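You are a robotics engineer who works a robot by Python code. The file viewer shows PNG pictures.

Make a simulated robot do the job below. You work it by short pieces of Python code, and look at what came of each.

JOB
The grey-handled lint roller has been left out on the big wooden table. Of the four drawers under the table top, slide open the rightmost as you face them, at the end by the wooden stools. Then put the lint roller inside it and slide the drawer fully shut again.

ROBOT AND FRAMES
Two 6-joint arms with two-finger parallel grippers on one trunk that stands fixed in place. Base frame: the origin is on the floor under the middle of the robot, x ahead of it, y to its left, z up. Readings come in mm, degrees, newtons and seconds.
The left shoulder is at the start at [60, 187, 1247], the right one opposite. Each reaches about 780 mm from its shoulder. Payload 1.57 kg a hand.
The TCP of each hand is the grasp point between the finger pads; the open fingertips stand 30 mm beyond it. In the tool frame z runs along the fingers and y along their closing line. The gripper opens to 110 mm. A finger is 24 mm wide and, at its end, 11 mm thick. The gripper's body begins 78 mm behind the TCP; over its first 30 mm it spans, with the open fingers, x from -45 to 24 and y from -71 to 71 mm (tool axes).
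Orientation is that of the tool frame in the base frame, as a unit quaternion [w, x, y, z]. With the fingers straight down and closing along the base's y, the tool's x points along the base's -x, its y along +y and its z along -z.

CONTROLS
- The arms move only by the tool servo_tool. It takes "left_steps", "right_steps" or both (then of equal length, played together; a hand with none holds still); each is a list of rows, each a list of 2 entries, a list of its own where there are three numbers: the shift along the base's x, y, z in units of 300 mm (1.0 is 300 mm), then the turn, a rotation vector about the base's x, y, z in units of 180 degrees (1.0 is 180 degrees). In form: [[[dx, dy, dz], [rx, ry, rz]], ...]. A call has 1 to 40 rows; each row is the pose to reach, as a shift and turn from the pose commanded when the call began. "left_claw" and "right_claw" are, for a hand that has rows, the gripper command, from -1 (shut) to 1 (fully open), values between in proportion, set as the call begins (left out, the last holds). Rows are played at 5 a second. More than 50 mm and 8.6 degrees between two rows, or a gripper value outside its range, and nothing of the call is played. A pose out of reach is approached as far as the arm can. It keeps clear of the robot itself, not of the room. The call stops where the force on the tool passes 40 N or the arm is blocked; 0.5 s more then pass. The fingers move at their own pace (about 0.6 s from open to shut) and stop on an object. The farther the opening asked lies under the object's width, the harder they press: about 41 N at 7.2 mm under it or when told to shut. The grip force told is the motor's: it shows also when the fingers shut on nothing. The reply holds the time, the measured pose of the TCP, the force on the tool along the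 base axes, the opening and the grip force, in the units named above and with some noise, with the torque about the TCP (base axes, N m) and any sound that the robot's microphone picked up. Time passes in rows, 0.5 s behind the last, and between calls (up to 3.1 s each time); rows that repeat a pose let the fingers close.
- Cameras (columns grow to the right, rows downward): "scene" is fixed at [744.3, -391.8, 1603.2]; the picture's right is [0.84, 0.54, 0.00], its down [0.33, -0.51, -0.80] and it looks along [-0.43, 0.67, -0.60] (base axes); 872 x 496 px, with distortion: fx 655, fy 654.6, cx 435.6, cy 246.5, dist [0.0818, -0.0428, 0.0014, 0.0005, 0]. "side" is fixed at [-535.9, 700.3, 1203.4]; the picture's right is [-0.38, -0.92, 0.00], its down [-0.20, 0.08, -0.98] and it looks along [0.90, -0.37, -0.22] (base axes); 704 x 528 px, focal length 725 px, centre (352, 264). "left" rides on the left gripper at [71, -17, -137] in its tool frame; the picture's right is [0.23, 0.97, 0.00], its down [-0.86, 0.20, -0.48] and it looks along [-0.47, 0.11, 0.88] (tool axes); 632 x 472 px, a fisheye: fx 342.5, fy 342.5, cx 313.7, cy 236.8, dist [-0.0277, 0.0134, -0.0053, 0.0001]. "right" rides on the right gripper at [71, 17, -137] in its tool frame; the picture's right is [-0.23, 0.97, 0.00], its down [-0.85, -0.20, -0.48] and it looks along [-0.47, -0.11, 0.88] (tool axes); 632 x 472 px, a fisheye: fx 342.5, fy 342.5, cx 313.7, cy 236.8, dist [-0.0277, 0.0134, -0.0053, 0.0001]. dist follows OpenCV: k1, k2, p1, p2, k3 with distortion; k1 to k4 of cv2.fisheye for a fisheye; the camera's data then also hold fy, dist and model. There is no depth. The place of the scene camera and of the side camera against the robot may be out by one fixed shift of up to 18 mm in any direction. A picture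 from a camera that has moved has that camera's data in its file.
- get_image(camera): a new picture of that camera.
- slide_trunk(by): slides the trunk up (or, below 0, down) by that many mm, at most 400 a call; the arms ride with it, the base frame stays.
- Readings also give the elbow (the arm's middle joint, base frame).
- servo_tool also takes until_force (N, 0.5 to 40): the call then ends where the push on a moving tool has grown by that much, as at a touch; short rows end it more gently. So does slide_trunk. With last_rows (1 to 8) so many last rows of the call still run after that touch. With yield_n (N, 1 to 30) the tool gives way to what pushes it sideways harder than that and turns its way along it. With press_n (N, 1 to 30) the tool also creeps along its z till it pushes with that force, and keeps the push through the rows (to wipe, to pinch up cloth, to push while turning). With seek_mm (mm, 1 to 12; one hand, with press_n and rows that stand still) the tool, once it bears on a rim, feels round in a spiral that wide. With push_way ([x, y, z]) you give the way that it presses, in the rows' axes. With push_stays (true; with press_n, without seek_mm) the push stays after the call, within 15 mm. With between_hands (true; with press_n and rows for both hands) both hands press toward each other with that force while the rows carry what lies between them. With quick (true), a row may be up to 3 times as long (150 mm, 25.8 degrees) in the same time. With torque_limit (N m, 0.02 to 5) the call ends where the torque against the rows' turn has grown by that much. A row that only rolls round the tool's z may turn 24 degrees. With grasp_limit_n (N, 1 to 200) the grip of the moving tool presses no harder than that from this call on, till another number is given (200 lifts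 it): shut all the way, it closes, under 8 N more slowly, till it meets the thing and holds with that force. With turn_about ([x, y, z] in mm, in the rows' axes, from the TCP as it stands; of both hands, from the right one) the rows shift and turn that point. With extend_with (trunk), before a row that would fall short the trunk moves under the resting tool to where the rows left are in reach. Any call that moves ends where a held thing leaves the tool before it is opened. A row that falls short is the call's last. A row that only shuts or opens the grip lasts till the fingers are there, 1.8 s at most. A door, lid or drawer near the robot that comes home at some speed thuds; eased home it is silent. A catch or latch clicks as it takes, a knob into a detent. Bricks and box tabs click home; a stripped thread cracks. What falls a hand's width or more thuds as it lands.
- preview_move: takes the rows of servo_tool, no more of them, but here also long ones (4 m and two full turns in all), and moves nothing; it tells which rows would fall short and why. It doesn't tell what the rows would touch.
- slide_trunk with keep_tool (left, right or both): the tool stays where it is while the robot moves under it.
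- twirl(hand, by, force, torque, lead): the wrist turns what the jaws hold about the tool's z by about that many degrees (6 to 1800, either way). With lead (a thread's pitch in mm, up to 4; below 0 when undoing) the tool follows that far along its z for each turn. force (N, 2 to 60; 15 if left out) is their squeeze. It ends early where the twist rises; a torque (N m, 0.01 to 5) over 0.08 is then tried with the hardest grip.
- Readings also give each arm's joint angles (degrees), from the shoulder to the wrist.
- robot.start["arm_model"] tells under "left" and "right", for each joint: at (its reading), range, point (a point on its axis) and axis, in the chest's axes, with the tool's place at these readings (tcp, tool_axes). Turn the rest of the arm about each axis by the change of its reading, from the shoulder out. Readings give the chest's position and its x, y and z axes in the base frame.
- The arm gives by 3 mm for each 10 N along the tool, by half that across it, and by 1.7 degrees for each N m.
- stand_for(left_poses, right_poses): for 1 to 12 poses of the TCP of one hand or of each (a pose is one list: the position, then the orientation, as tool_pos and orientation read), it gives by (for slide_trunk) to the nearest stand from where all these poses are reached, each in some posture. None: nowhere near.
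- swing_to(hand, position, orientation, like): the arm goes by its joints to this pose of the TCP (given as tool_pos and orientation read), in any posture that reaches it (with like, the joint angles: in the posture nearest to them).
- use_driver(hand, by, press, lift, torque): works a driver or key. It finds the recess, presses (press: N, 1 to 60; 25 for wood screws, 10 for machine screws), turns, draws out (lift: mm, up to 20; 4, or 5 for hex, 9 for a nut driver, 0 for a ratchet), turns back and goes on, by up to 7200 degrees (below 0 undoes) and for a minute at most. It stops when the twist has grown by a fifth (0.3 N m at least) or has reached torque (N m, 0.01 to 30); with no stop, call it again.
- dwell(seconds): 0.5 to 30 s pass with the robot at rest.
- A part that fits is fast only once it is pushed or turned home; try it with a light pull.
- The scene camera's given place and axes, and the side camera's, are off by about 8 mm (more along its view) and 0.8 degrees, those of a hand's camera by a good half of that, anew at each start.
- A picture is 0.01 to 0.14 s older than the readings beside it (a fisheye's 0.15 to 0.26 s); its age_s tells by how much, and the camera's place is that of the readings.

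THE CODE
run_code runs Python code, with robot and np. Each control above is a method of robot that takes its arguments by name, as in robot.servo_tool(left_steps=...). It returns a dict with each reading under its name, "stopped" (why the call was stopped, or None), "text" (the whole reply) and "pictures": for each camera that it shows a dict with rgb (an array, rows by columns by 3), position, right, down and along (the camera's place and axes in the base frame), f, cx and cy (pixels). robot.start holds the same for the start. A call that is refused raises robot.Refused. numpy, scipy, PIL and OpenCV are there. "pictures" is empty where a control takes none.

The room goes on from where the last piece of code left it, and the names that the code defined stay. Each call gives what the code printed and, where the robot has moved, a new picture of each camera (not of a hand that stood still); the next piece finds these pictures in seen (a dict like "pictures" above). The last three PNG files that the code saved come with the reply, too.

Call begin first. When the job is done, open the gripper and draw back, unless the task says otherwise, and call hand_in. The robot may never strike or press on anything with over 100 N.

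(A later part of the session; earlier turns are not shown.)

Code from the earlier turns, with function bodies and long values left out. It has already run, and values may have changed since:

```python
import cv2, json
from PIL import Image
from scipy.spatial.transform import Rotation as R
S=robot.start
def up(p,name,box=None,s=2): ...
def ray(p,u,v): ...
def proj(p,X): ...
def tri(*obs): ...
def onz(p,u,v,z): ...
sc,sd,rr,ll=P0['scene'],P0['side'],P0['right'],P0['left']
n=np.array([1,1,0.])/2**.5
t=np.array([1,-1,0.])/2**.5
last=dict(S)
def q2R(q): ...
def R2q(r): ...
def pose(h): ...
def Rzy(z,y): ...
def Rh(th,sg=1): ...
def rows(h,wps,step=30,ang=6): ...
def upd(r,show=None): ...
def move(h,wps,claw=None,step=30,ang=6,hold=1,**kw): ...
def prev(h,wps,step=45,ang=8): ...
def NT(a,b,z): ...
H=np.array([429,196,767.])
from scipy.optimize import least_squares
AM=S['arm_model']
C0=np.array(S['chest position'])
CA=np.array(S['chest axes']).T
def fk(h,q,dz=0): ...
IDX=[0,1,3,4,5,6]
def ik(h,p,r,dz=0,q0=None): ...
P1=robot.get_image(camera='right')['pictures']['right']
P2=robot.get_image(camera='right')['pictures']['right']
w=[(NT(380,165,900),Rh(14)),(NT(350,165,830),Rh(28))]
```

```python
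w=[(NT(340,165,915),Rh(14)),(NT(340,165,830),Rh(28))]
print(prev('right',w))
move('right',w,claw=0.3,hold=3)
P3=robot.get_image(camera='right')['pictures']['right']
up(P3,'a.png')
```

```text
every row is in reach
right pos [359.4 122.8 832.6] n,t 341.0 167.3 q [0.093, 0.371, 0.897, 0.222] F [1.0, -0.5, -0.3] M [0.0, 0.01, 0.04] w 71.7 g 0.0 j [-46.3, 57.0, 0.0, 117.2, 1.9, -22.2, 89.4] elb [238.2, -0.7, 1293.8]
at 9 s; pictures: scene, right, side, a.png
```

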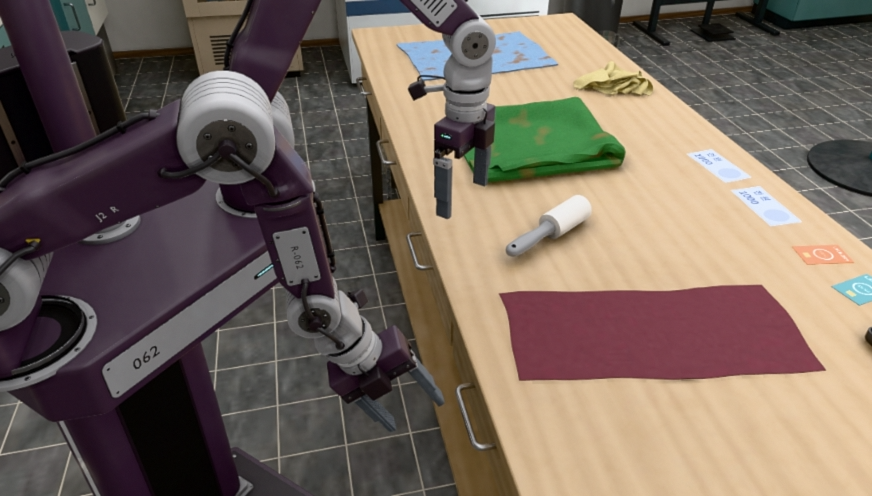

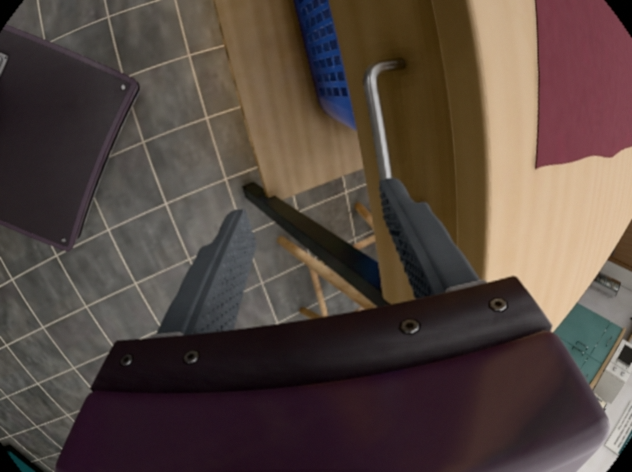

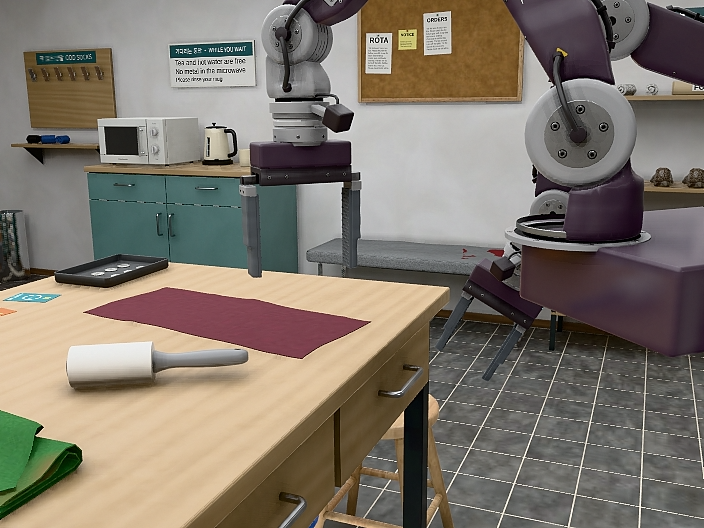

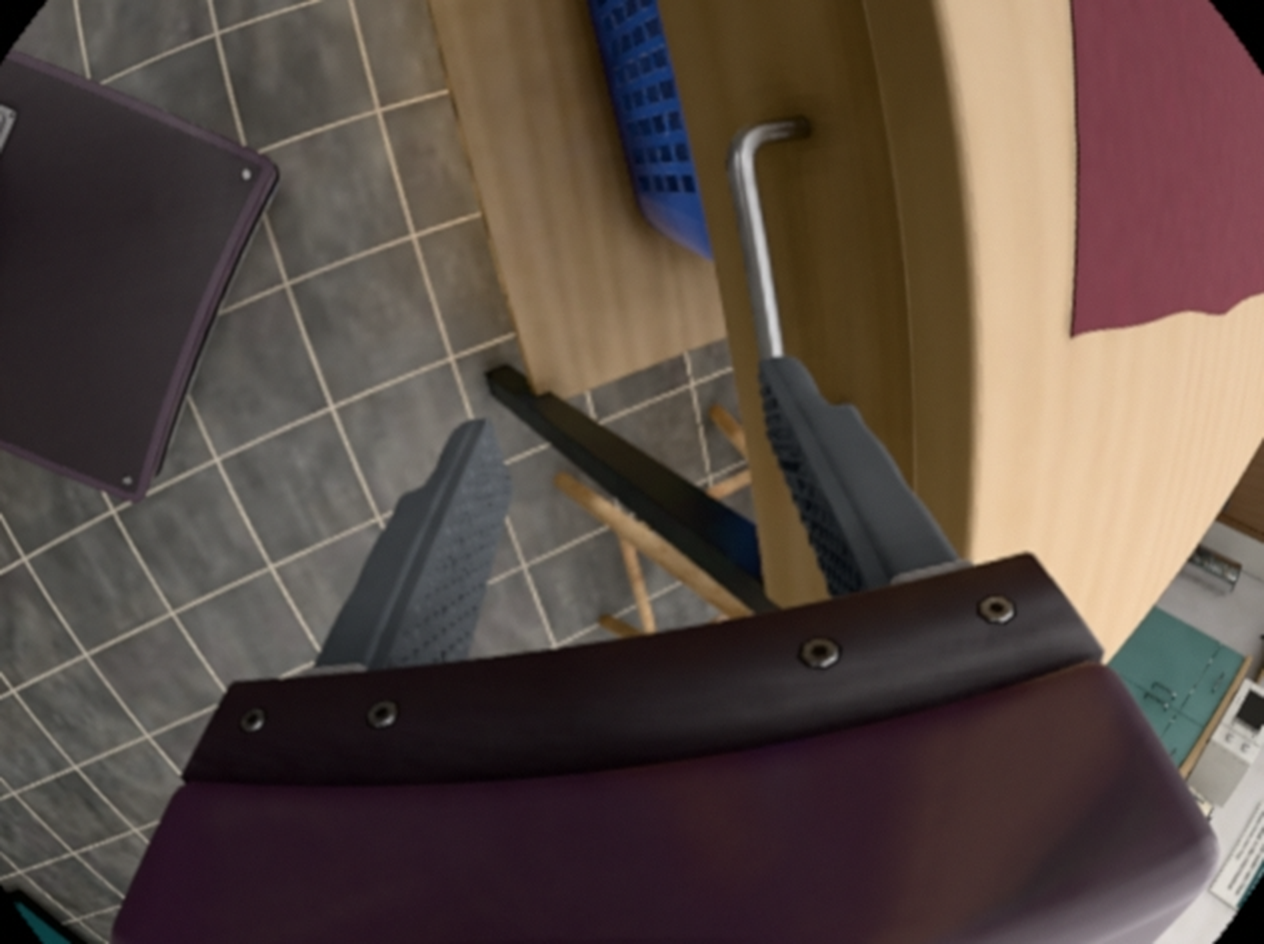

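```python
def nt(X): X=np.array(X);return np.array([X@n,X@t,X[2]]).round(1)
def T(*o): X,e=tri(*o);return nt(X),e
print('Lbend',T((P1,344,63),(P2,296,84),(P3,373,69),(rr,410,88)))
print('Lroot',T((P1,366,56.5),(P3,402,63.5),(rr,421,93)))
print('cloth',T((P1,473.5,157.5),(P3,536,168),(rr,434,161.5)))
print('Rbend',T((P2,322,203),(rr,371,144)))
def onn(p,u,v,a):
    o,d=ray(p,u,v);return nt(o+d*(a-o@n)/(d@n))
for nm,p,pts in (('P1 bar',P1,[(344,80),(352,120),(362,170)]),('P2 bar',P2,[(296,100),(306,145),(316,190)]),('P3 bar',P3,[(372,90),(379,130),(385,170)])):
    print(nm,[nt(onz(p,u,v,767)) for u,v in pts])
for nm,p,pts in (('P1 edge',P1,[(361,0),(379,90),(398,200)]),('P2 edge',P2,[(289,0),(318,120),(356,305)]),('P3 edge',P3,[(470,0),(486,140),(486,270)])):
    print(nm,[nt(onz(p,u,v,850)) for u,v in pts])
print('drawer bottom',[onn(P3,u,v,472) for u,v in [(330,0),(356,125),(382,295)]])
print('top underside',[onn(P3,u,v,456) for u,v in [(432,0),(453,125),(457,230)]])
print('side',[onn(sd,u,v,472) for u,v in [(340,410),(340,486),(429,383),(334,488)]])
```

```text
Lbend (array([440.8, 107.5, 768.1]), [2.5, 1.5, 0.6, 2.5])
Lroot (array([457.5, 105.9, 780.3]), [1.2, 0.7, 1.9])
cloth (array([510.4, 183.3, 852.6]), [1.9, 1.6, 3.3])
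Rbend (array([440.7, 219.5, 770.2]), [3.5, 3.5])
P1 bar [array([435.4, 123.2, 767. ]), array([434.9, 159.7, 767. ]), array([434.9, 207.3, 767. ])]
P2 bar [array([437.7, 119.6, 767. ]), array([436.6, 160.7, 767. ]), array([435.6, 204.1, 767. ])]
P3 bar [array([436.4, 121.8, 767. ]), array([435.9, 151.2, 767. ]), array([435.2, 181.7, 767. ])]
P1 edge [array([451.1,  69.5, 850. ]), array([449.8, 128.9, 850. ]), array([450.4, 205.8, 850. ])]
P2 edge [array([454. ,  49.9, 850. ]), array([453.4, 128.3, 850. ]), array([451.4, 275.9, 850. ])]
P3 edge [array([452.4,  72.5, 850. ]), array([449.2, 150.9, 850. ]), array([449.4, 239.9, 850. ])]
drawer bottom [array([472. ,  36.5, 686.1]), array([472. , 162.7, 681.3]), array([472. , 379.4, 674.3])]
top underside [array([456. ,  67.6, 819.8]), array([456. , 147.2, 819.6]), array([456. , 224. , 816.9])]
side [array([472. , -56.4, 806.1]), array([472. , -57.4, 696.3]), array([472. , 362.4, 688. ]), array([472. , -77.3, 703.8])]
at 9 s; pictures: none, as the robot has not moved
```

```python
print(nt(onz(P3,402,63.5,767)), nt(onz(P3,405,63.5,767)))
B=NT(436,164,767.5)
for th in (26,28,30):
  r=Rh(th);zt=r.as_matrix()[:,2]
  for dz in (-50,-80):
    q=np.array(last['right_joint angles'])
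    for d in (0,100,200,220):
        q,e=ik('right',B-13*zt-d*n,r,dz,q);print(th,dz,d,q,round(e,1))
r=Rh(28);zt=r.as_matrix()[:,2]
G=B-13*zt
print(prev('right',[(G-45*zt,r),(G,r),(G-230*n,r)],step=20))
```

```text
[468.5 106.9 767. ] [471.6 107.3 767. ]
26 -50 0 [-46.3  79.3   0.   78.5   8.7  -3.8  82.5] 0.0
26 -50 100 [-46.7  72.9   0.  107.9   1.7 -26.8  90.1] 0.0
26 -50 200 [-47.5  74.6   0.  129.3   1.5 -49.9  91.4] 0.0
26 -50 220 [-47.8  76.    0.  132.9   1.5 -54.9  91.7] 0.0
26 -80 0 [-46.3  73.6   0.   83.3  11.3  -2.9  79.9] 0.0
26 -80 100 [-46.7  66.9   0.  112.2   1.8 -25.2  89.9] 0.0
26 -80 200 [-47.5  68.1   0.  134.2   1.5 -48.3  91.3] 0.0
26 -80 220 [-47.8  69.5   0.  138.    1.5 -53.4  91.6] 0.0
28 -50 0 [-46.3  79.2   0.   80.6   4.6  -7.8  86.6] 0.0
28 -50 100 [-46.8  73.5   0.  109.2   1.6 -30.7  90.2] 0.0
28 -50 200 [-47.6  76.    0.  130.    1.5 -54.   91.4] 0.0
28 -50 220 [-48.   76.    0.  132.4   1.7 -55.   91.7] 8.7
28 -80 0 [-46.3  73.5   0.   85.4   5.2  -7.   86. ] 0.0
28 -80 100 [-46.8  67.5   0.  113.6   1.7 -29.2  90.1] 0.0
28 -80 200 [-47.6  69.5   0.  135.1   1.6 -52.6  91.4] 0.0
28 -80 220 [-47.9  70.    0.  138.    1.7 -55.   91.7] 5.7
30 -50 0 [-46.4  79.3   0.   82.5   3.3 -11.8  87.9] 0.0
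30 -50 100 [-46.8  74.3   0.  110.3   1.6 -34.6  90.3] 0.0
30 -50 200 [-47.8  76.3   0.  129.8   1.7 -55.   91.5] 6.8
30 -50 220 [-48.1  76.    0.  131.9   1.9 -55.   91.7] 17.7
30 -80 0 [-46.4  73.6   0.   87.4   3.6 -10.9  87.7] 0.0
30 -80 100 [-46.8  68.3   0.  114.9   1.7 -33.2  90.2] 0.0
30 -80 200 [-47.8  70.3   0.  135.3   1.7 -55.   91.4] 3.9
30 -80 220 [-48.1  69.8   0.  137.5   1.9 -55.   91.7] 14.7
right hand would fall short: row 18, 19 (row 18: the arm would meet the robot's body; short by 8.0 mm and 0.0 degrees; the last pose is in reach with the trunk moved by 200.0 mm; with extend_with the robot looks for a place from which the rows are in reach)
at 9 s; pictures: scene, side
```

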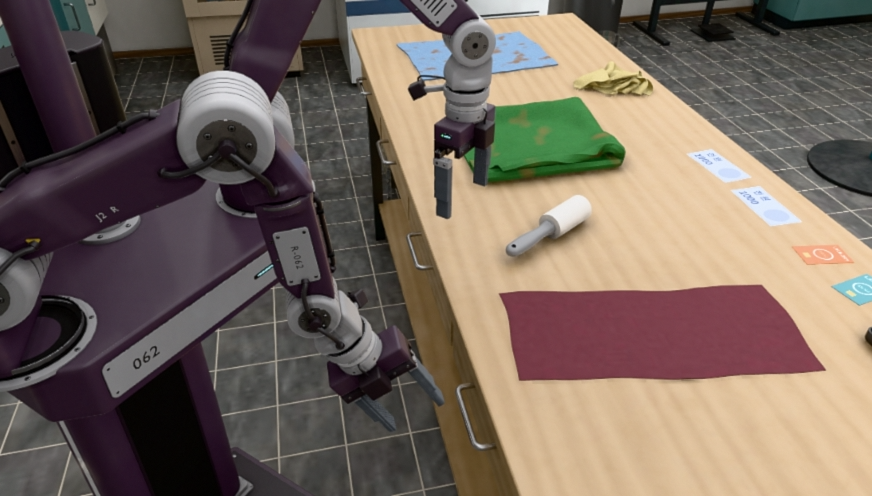

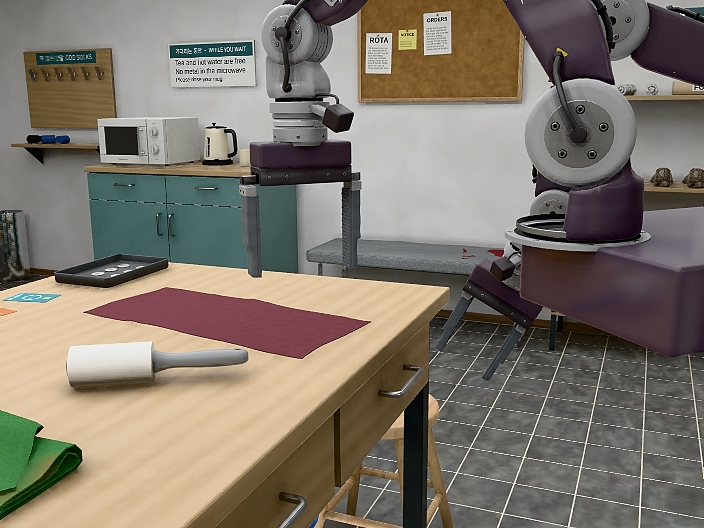

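```python
r=Rh(27);zt=r.as_matrix()[:,2];yt=r.as_matrix()[:,1]
G=B-13*zt
move('right',[(pose('right')[0],r)],claw=26/55-1,hold=3)
move('right',[(G-50*zt,r)],step=15,hold=3)
P4=robot.get_image(camera='right')['pictures']['right']
def mark(p,pts,name,s=2,box=None):
    im=np.asarray(p['rgb']).astype(np.uint8).copy()
    im=cv2.resize(im,None,fx=s,fy=s,interpolation=cv2.INTER_CUBIC)
    if len(pts):
      for u,v in proj(p,pts): cv2.circle(im,(int((u+.5)*s),int((v+.5)*s)),3,(255,0,0),-1)
    if box: im=im[box[1]*s:box[3]*s,box[0]*s:box[2]*s]
    Image.fromarray(im).save(name)
mark(P4,[NT(436,b,767.5) for b in (120,140,164,190,210)]+[NT(470,107,767.5),NT(470,221,767.5)],'a.png')
```

```text
right pos [359.7 123.2 832.3] n,t 341.5 167.2 q [0.09, 0.372, 0.898, 0.218] F [0.5, -0.6, 0.4] M [-0.01, 0.0, 0.01] w 25.8 g 0.0 j [-46.3, 57.0, 0.0, 116.6, 1.7, -21.0, 89.6] elb [238.2, -0.7, 1293.8]
right pos [403.5 172.6 823.6] n,t 407.4 163.3 q [0.09, 0.374, 0.898, 0.215] F [-0.5, 0.7, 0.1] M [0.01, -0.01, -0.01] w 25.8 g 0.0 j [-46.7, 63.1, 0.0, 97.5, 6.1, -7.8, 85.6] elb [245.5, 10.0, 1266.8]
at 12 s; pictures: scene, right, side, a.png
```

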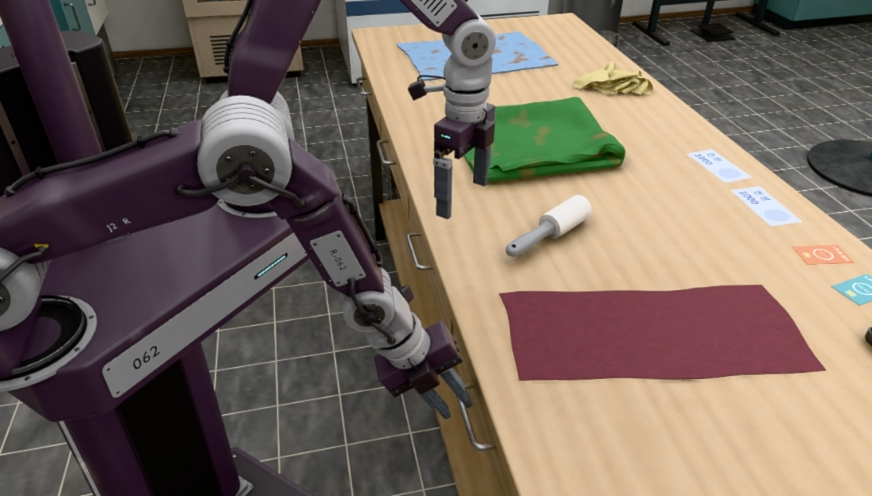

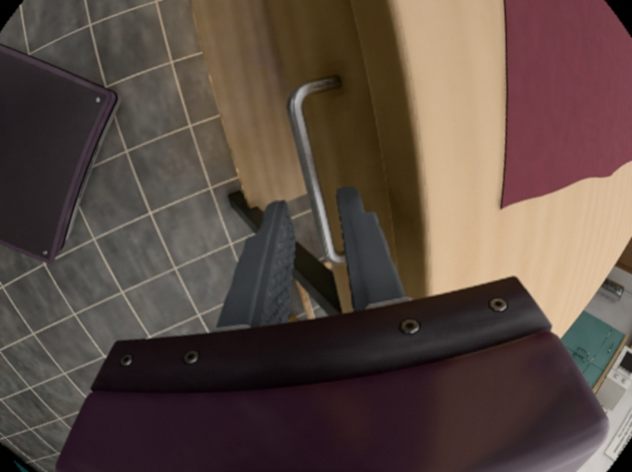

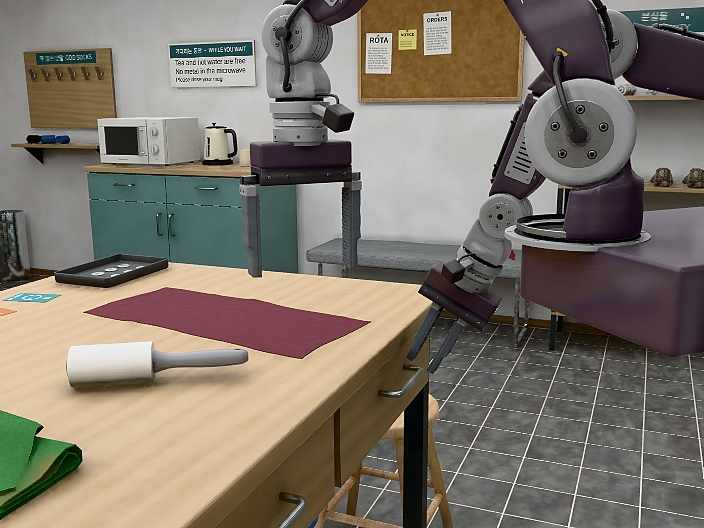

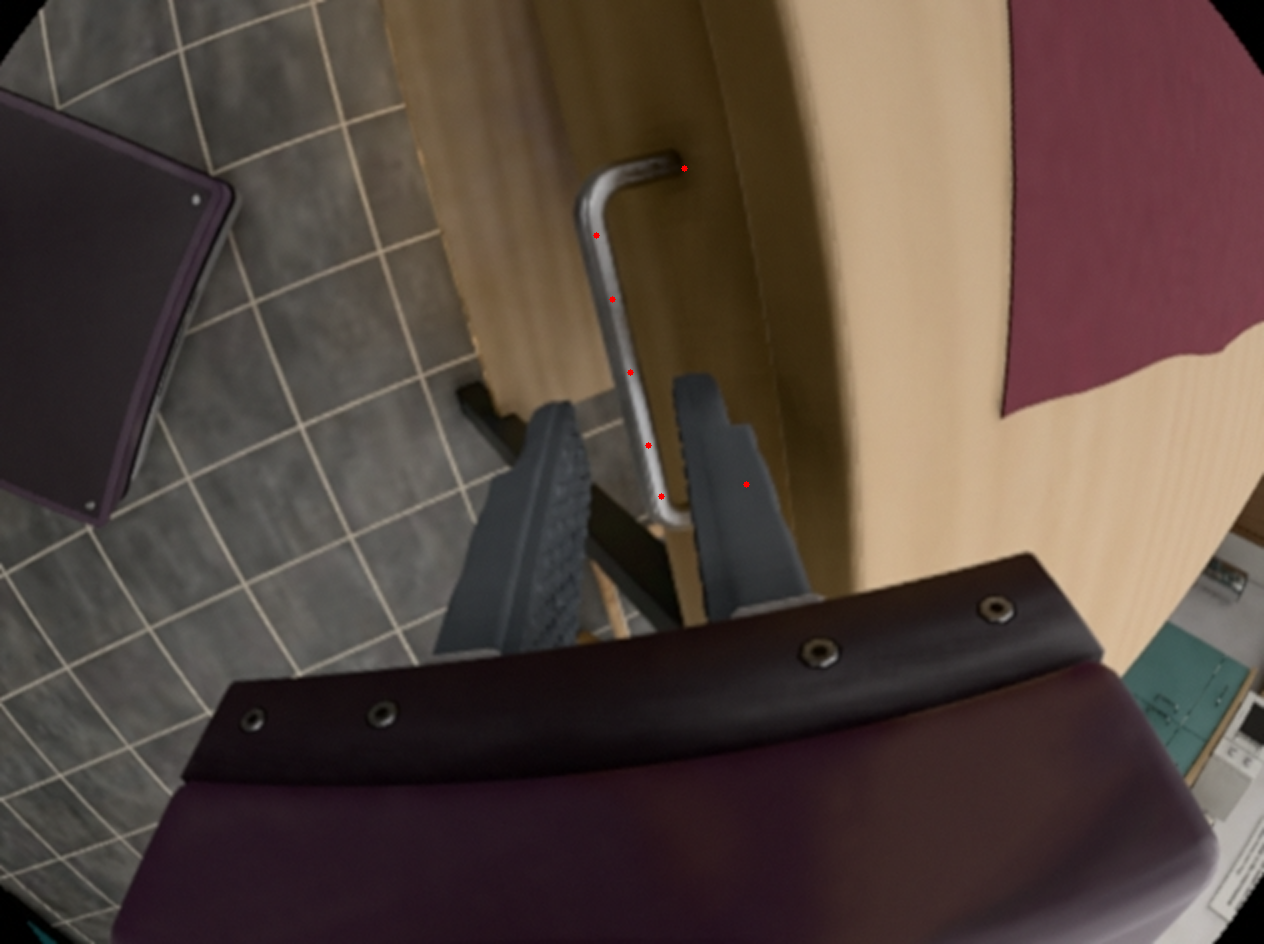

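```python
p,rc=pose('right')
print(proj(P4,[p+rc.apply([12,y,30]) for y in (-24,-13,13,24)]))
move('right',[(G-1*n,r)],step=8,hold=2,until_force=5)
P5=robot.get_image(camera='right')['pictures']['right']
mark(P5,[NT(436,b,767.5) for b in (120,140,164,190,210)],'a.png',s=3,box=(200,80,480,350))
```

```text
[[265.2 195.1]
 [285.2 190.5]
 [334.  179.8]
 [354.8 175.5]]
right pos [418.8 188.7 778.2] n,t 429.6 162.7 q [0.09, 0.374, 0.898, 0.215] F [0.4, 0.9, 0.2] M [0.05, 0.02, -0.04] w 25.8 g 0.1 j [-46.6, 73.5, 0.0, 84.8, 8.1, -5.4, 83.4] elb [256.7, 19.4, 1217.2]
at 14 s; pictures: scene, right, side, a.png
```

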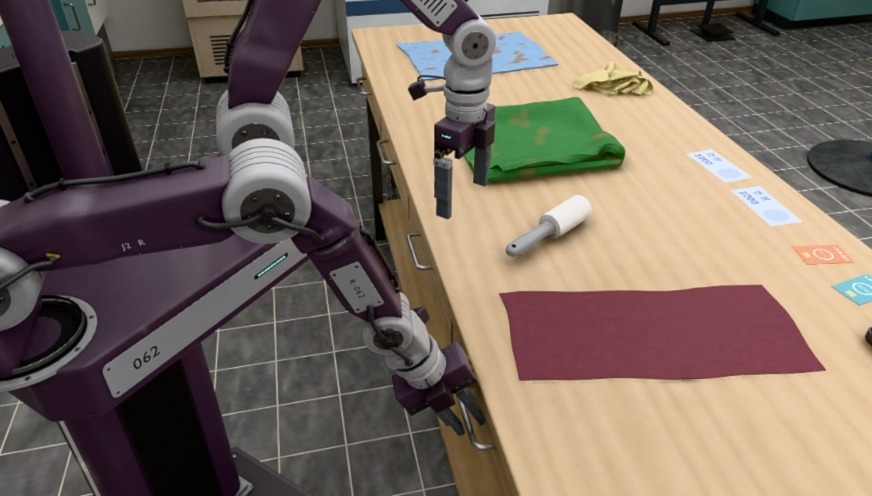

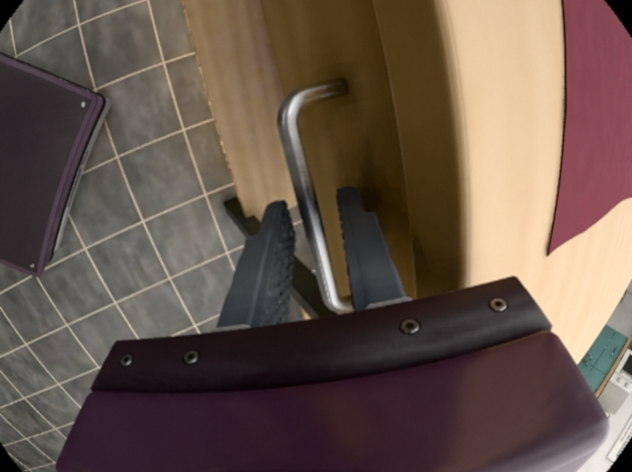

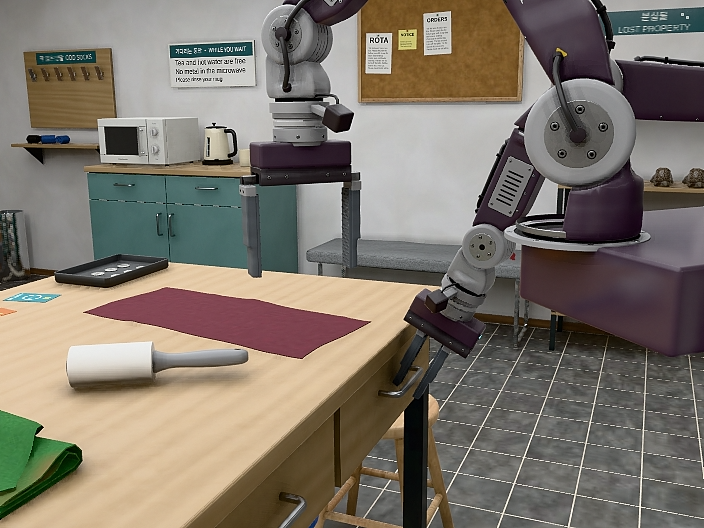

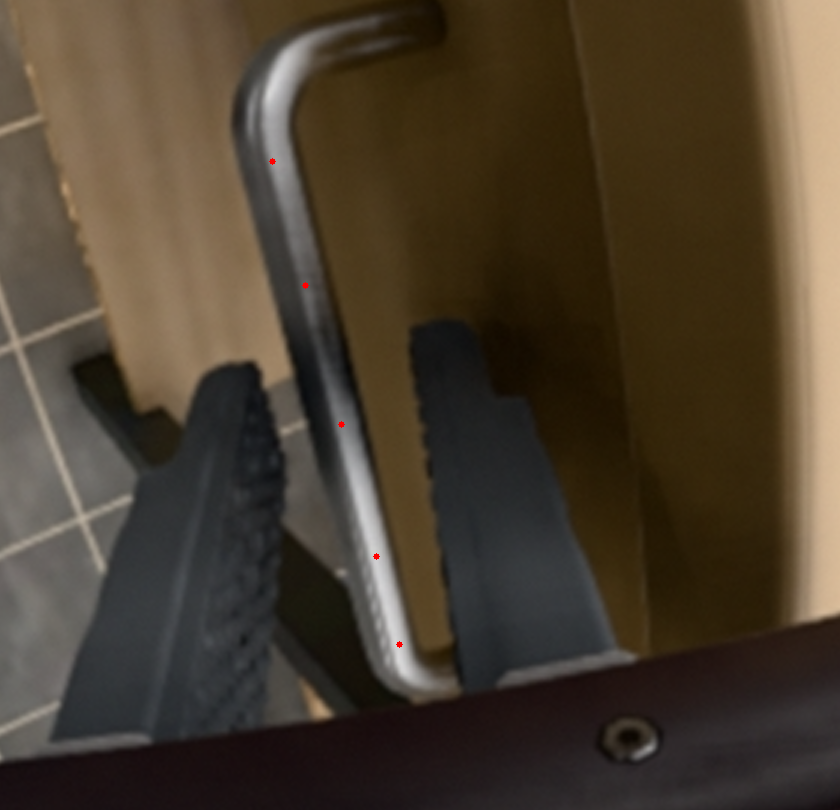

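```python
zero=[[0,0,0],[0,0,0]]
o=upd(robot.servo_tool(right_steps=[zero]*6,right_claw=-1,grasp_limit_n=35),['right'])
print(o['text'])
up(robot.get_image(camera='side')['pictures']['side'],'a.png',box=(340,280,500,440),s=5)
```

```text
right pos [419.  188.6 778.6] n,t 429.6 162.9 q [0.09, 0.369, 0.9, 0.216] F [1.1, 3.2, 0.5] M [0.11, 0.07, 0.18] w 9.5 g 32.4 j [-46.4, 73.4, 0.0, 85.0, 4.7, -5.5, 86.1] elb [252.8, 16.7, 1218.6]
t: 16.1
left_tool_pos: [274.7, 418.7, 1027.3]
left_orientation: [-0.001, -0.001, 1.0, -0.001]
left_wrist_force: [-0.6, 0.8, -0.1]
left_mean force: [-0.07, 0.03, -0.06]
left_moment: [0.01, 0.02, -0.02]
left_width: 110.2
left_grip_force: 0.0
left_joint angles: [46.9, 17.1, 0.0, 119.0, 0.0, 43.9, -46.8]
left_elbow: [138.9, 272.4, 1430.1]
right_tool_pos: [419.0, 188.6, 778.6]
right_orientation: [0.09, 0.369, 0.9, 0.216]
right_wrist_force: [1.1, 3.2, 0.5]
right_mean force: [0.93, 1.19, 0.16]
right_moment: [0.11, 0.07, 0.18]
right_width: 9.5
right_grip_force: 32.4
right_joint angles: [-46.4, 73.4, 0.0, 85.0, 4.7, -5.5, 86.1]
right_elbow: [252.8, 16.7, 1218.6]
right joints allow a turn about the tool's z of: [90.0, -260.0]
trunk travel left (down, up): [-695.0, 295.0]
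chest position: [2.1, 2.6, 1167.3]
chest axes: [[1.0, 0.0, -0.001], [0.0, 1.0, -0.002], [0.001, 0.002, 1.0]]
at 16 s; pictures: scene, right, side, a.png
```

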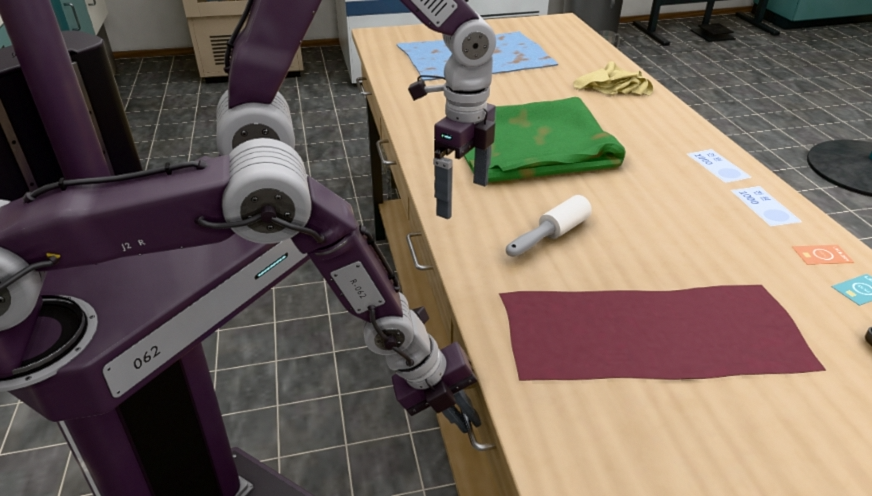

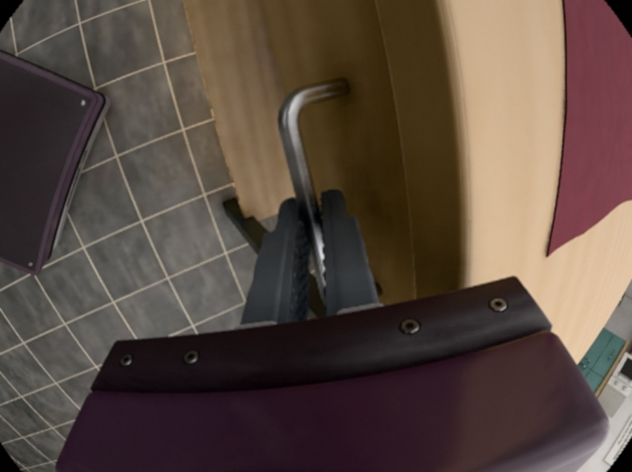

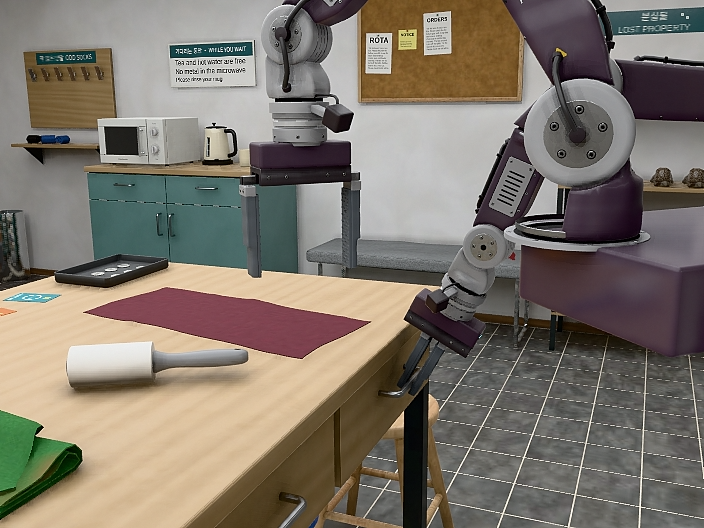

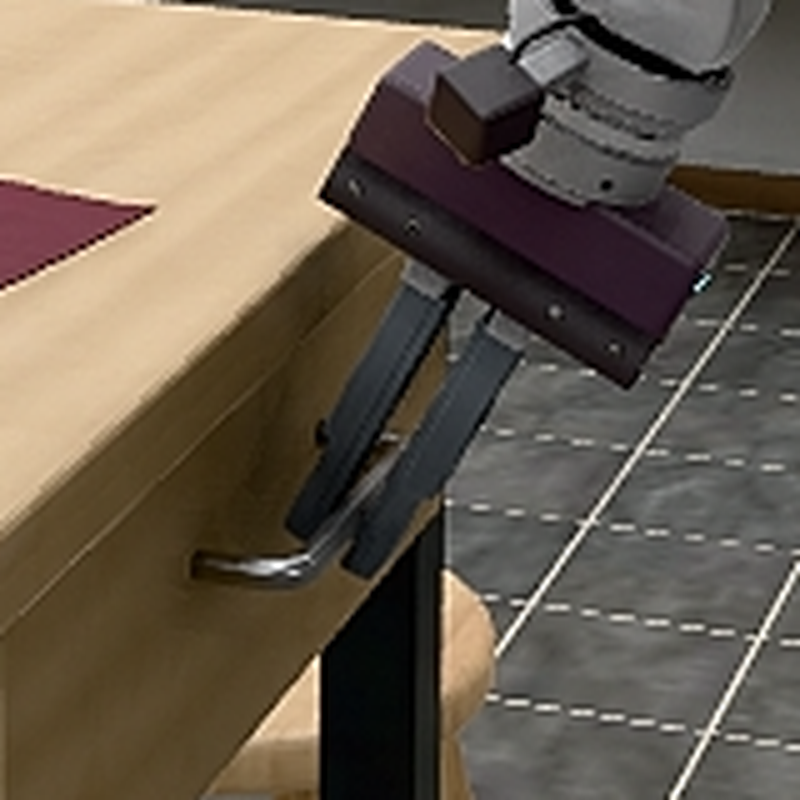

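```python
G0,R0=pose('right')
def lin(v,k,hold=2):
    v=np.array(v,float);rs=[[(v*i/k/300).tolist(),[0,0,0]] for i in range(1,k+1)];return rs+[rs[-1]]*hold
o=upd(robot.servo_tool(right_steps=lin(-50*n,10,3),until_force=25),['right'])
F=np.array(o.get('right_mean force',o['right_wrist_force']));print(nt(F))
```

```text
right pos [384.8 153.6 777.4] n,t 380.7 163.5 q [0.091, 0.368, 0.899, 0.217] F [3.5, 3.0, 1.7] M [-0.13, -0.27, 0.1] w 9.5 g 33.1 j [-46.6, 69.4, 0.0, 100.1, 1.9, -16.9, 89.2] elb [252.9, 14.5, 1235.9]
[ 5.1 -0.9  1.4]
at 19 s; pictures: scene, right, side
```

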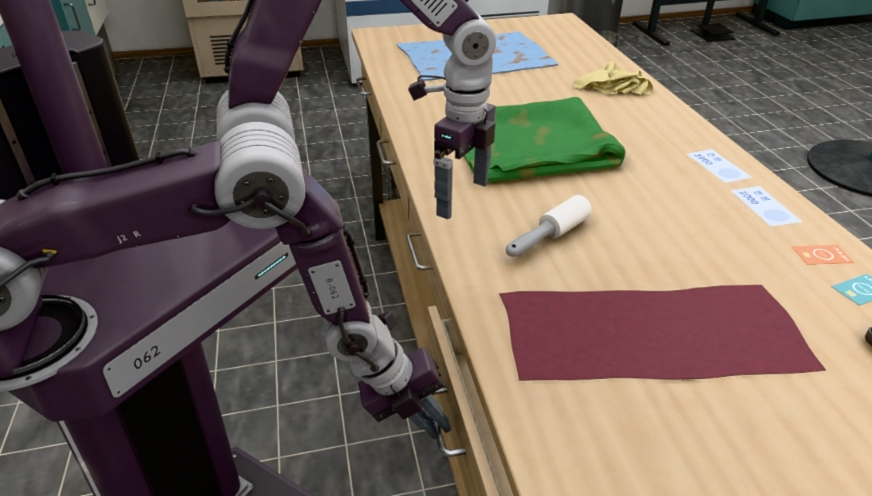

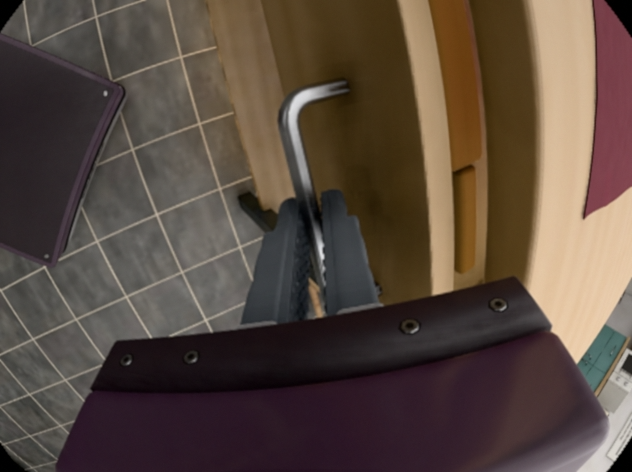

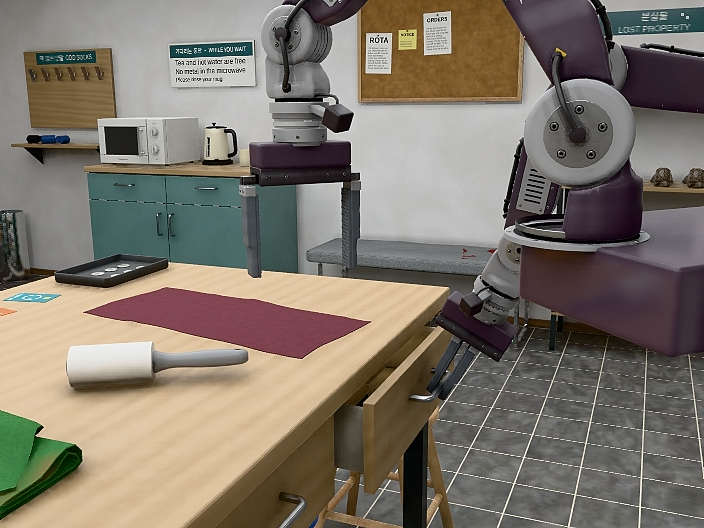

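```python
rs=lin(-70*n,14,3)
o=upd(robot.servo_tool(right_steps=rs,until_force=15),['right'])
F=np.array(o.get('right_mean force',o['right_wrist_force']));print(nt(F))
if not o['stopped'] and abs(F@t)<8:
    print(robot.preview_move(right_steps=lin(-100*n,10,0))['text'])
    o=upd(robot.servo_tool(right_steps=lin(-70*n,14,3),until_force=15),['right'])
    F=np.array(o.get('right_mean force',o['right_wrist_force']));print(nt(F))
```

```text
right pos [335.3 104.8 778.4] n,t 311.2 163.0 q [0.09, 0.368, 0.899, 0.218] F [3.0, 3.9, 1.9] M [0.05, -0.01, 0.26] w 9.5 g 32.7 j [-47.0, 67.0, 0.0, 118.0, 1.5, -32.4, 90.1] elb [246.8, 15.1, 1248.4]
[ 5.2 -0.8  1.4]
right hand would fall short: row 10 (row 10: the arm would meet the robot's body; short by 11.0 mm and 0.0 degrees; the last pose is in reach with the trunk moved by 150.0 mm; with extend_with the robot looks for a place from which the rows are in reach)
right pos [287.7  55.6 778.2] n,t 242.7 164.1 q [0.089, 0.369, 0.899, 0.217] F [1.7, 6.3, 1.2] M [0.12, -0.01, 0.23] w 9.5 g 32.5 j [-47.5, 68.4, 0.0, 132.7, 1.2, -48.4, 91.0] elb [246.8, 17.2, 1240.8]
[ 5.3 -3.6  1.4]
at 26 s; pictures: scene, right, side
```

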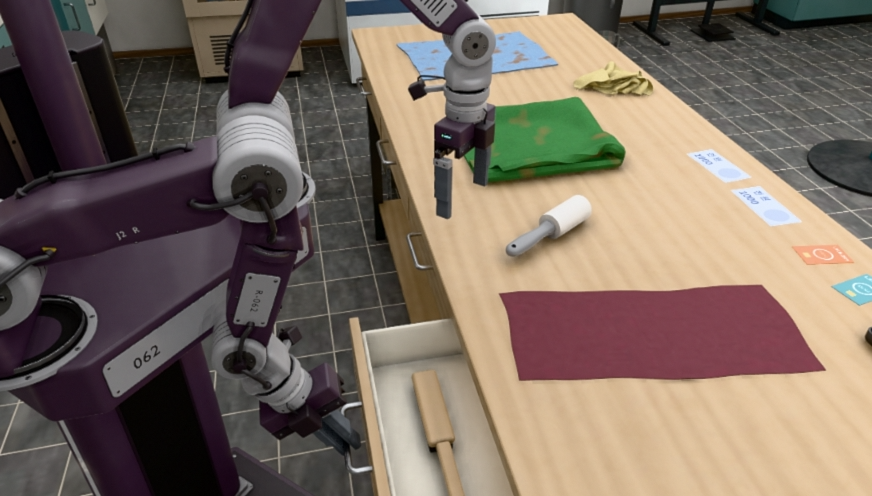

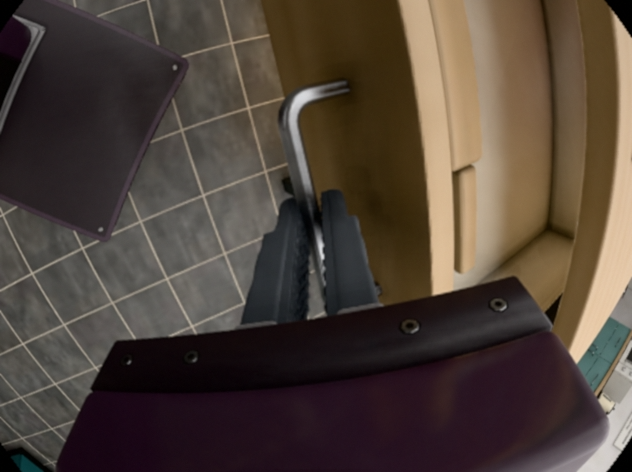

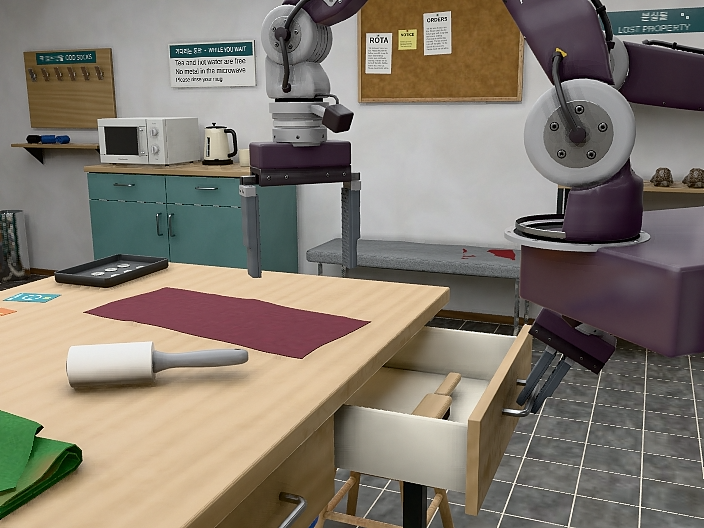

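```python
A={k:seen[k] for k in seen}
up(A['scene'],'a.png',box=(330,290,540,496),s=5);up(A['side'],'b.png',box=(320,310,550,528),s=5);up(A['right'],'c.png',box=(380,0,632,360),s=3)
```

```text
at 26 s; pictures: a.png, b.png, c.png
```

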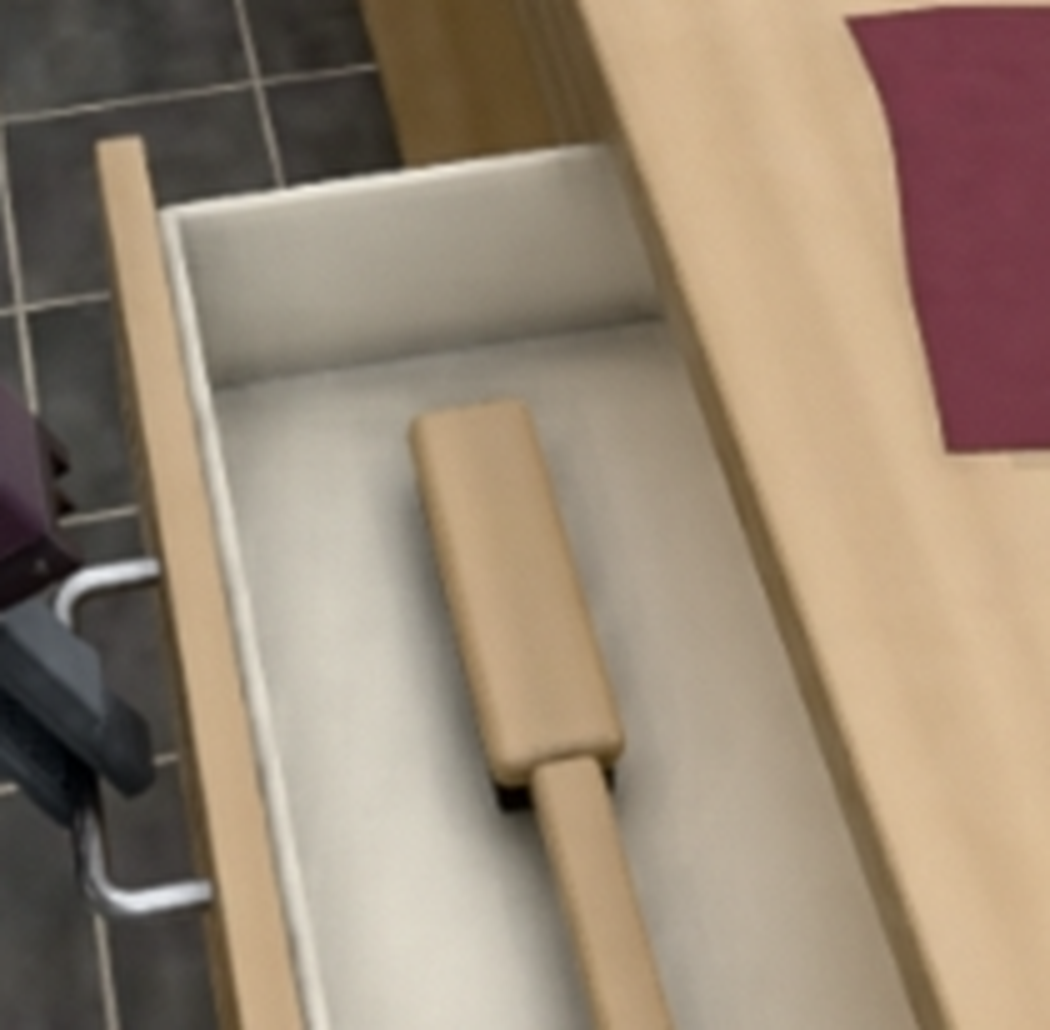

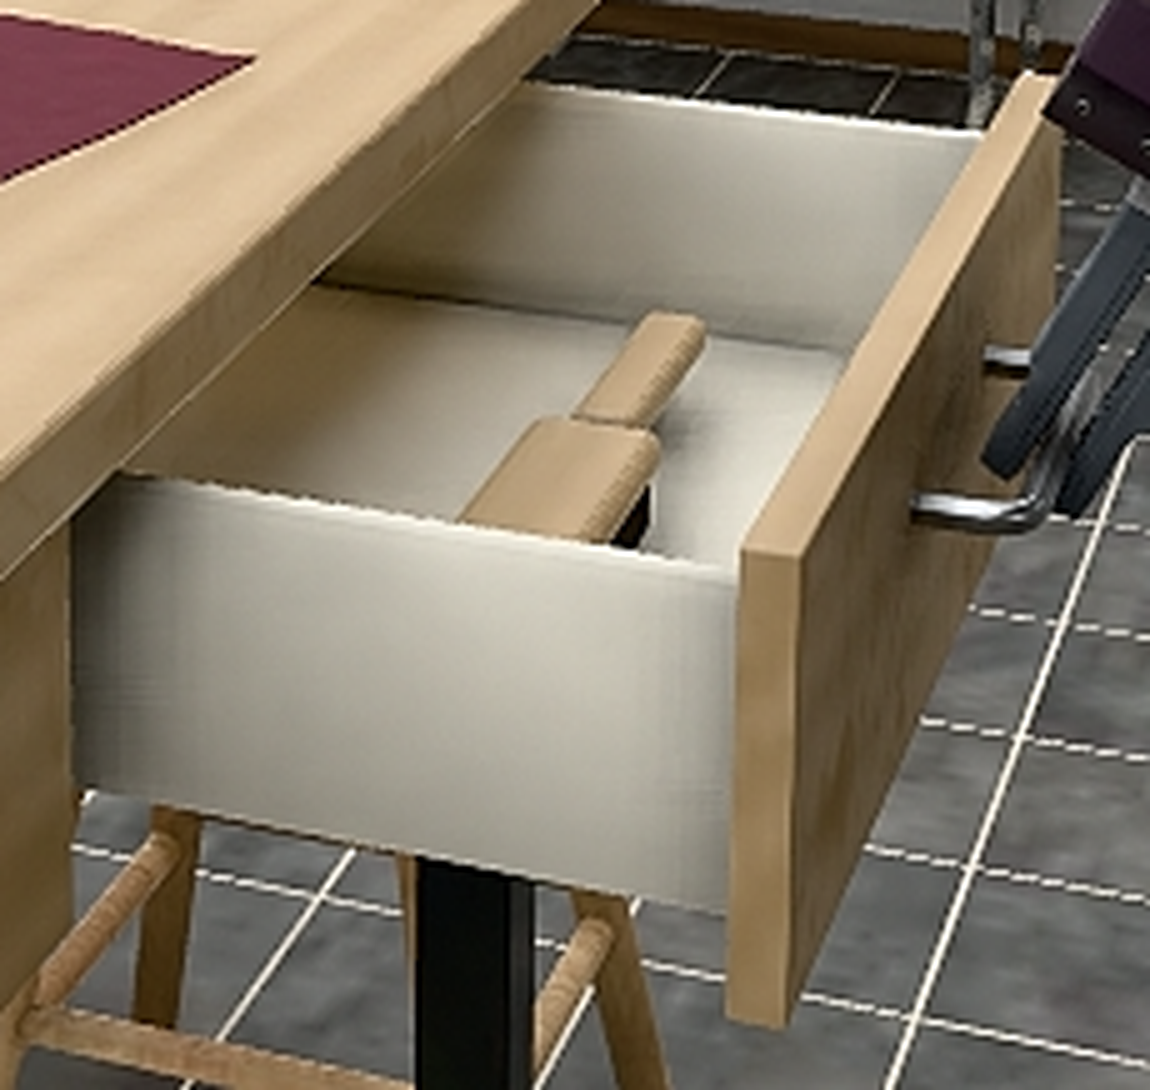

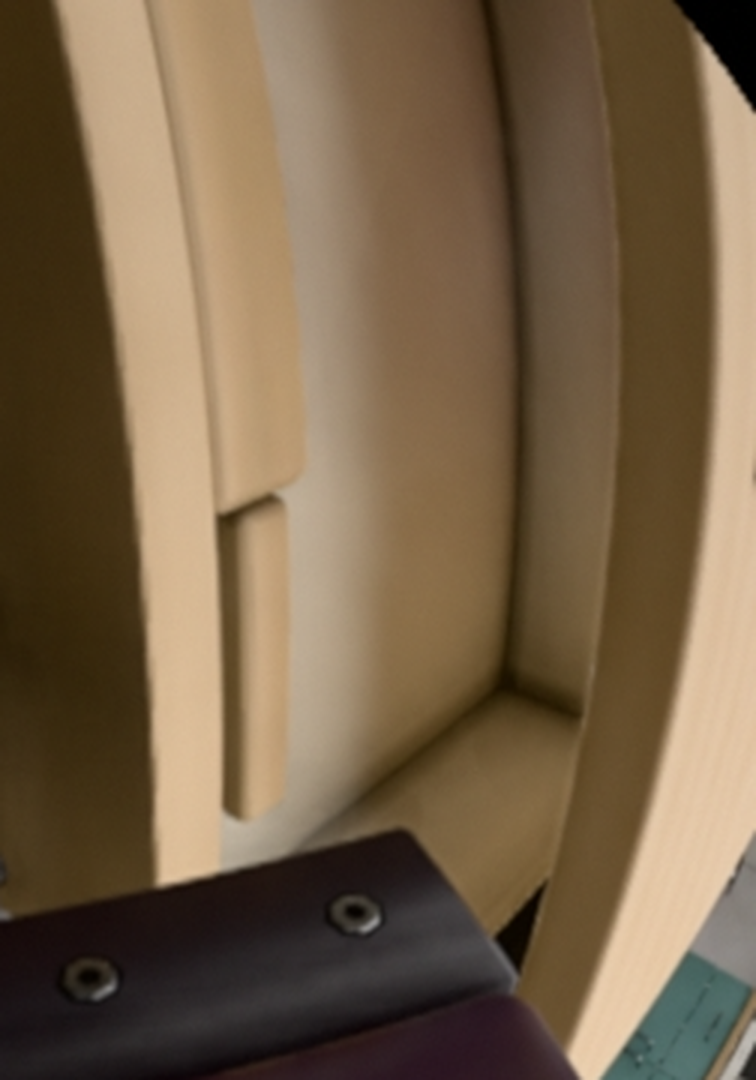

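```python
def a_(u,v): return (A['scene'],330+u/5-.4,290+v/5-.4)
def b_(u,v): return (A['side'],320+u/5-.4,310+v/5-.4)
def c_(u,v): return (A['right'],380+u/3-.33,v/3-.33)
print('front top outer L',T(a_(97,143),b_(801,555)))
print('front top inner L',T(a_(141,137),b_(743,550)))
print('handle root L',T(a_(157,570),b_(915,505)),'R',T(a_(209,893),b_(986,358)))
print('brush head far-n corner',T(a_(620,745),b_(540,421),c_(303,475)))
print('brush head near corner',T(a_(497,768),b_(655,434)))
print('brush handle end',T(b_(652,315),c_(284,800)))
print('box top corner',T(a_(165,212),b_(737,572)))
for zf in (700,710):
  print('floor/wall L',zf,[nt(onz(*a_(u,v),zf)) for u,v in[(215,388),(660,318)]],'R',[nt(onz(*b_(u,v),zf)) for u,v in[(320,283),(850,352)]],'back corner',nt(onz(*c_(507,685),zf)))
print('brush L end',[nt(onz(*a_(u,v),745)) for u,v in[(412,418),(525,402),(620,745),(497,768)]])
print('drawer box bottom',onn(*b_(725,912),300))
# roller
print('roller tip',T((sc,507,251),(sd,247.5,356),(ll,349,203)))
print('roll ends',T((sc,547,228),(sd,153,363)),T((sc,585,205),(sd,68,367)))
```

```text
front top outer L (array([283.5, -42.3, 816.7]), [5.7, 5.7])
front top inner L (array([298.5, -43.1, 815.7]), [5.2, 5.2])
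handle root L (array([282.8, 107.2, 768.7]), [5.2, 5.2]) R (array([283.7, 227.1, 769.3]), [5.3, 5.3])
brush head far-n corner (array([416.1, 183.5, 741.1]), [4.4, 6.8, 2.8])
brush head near corner (array([378.3, 184.3, 744. ]), [6.3, 6.3])
brush handle end (array([413.2, 294.1, 737.7]), [4.2, 4.2])
box top corner (array([303.8, -21.6, 799.4]), [6.0, 6.0])
floor/wall L 700 [array([310.6, -27.2, 700. ]), array([478.3, -26.4, 700. ])] R [array([570.2, 383. , 700. ]), array([364.2, 390.7, 700. ])] back corner [655. 368. 700.]
floor/wall L 710 [array([309.9, -18. , 710. ]), array([475.7, -17.3, 710. ])] R [array([561.2, 358. , 710. ]), array([359.3, 365.5, 710. ])] back corner [632.6 354.8 710. ]
brush L end [array([372. ,  42.2, 745. ]), array([411.5,  43.4, 745. ]), array([411. , 186.8, 745. ]), array([371.9, 187. , 745. ])]
drawer box bottom [300.  -64.1 729.1]
roller tip (array([581.3, -95.5, 876.8]), [5.6, 5.1, 1.4])
roll ends (array([ 681.6, -159.6,  871.9]), [7.5, 7.5]) (array([ 776.8, -211.4,  873.9]), [3.0, 3.0])
at 26 s; pictures: none, as the robot has not moved
```

```python
G1,R1=pose('right');print(G1,R2q(R1))
upd(robot.servo_tool(right_steps=[zero]*5,right_claw=26/55-1),['right'])
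p,rc=pose('right');zt=rc.as_matrix()[:,2]
w=[(p-24*zt,rc),(NT(240,164,860),Rh(15)),(NT(300,164,900),Rh(0))]
print(prev('right',w,step=15,ang=5))
```

```text
[287.7  55.6 778.2] [0.08902795916945819, 0.36911592060146153, 0.899282419026325, 0.21706817010980256]
right pos [287.8  55.5 778. ] n,t 242.7 164.3 q [0.09, 0.368, 0.9, 0.216] F [0.9, -0.3, -0.2] M [-0.05, 0.0, -0.01] w 25.5 g 0.1 j [-47.6, 68.3, 0.0, 132.5, 1.4, -48.0, 90.9] elb [245.4, 19.8, 1241.4]
every row is in reach
at 28 s; pictures: scene, right, side
```

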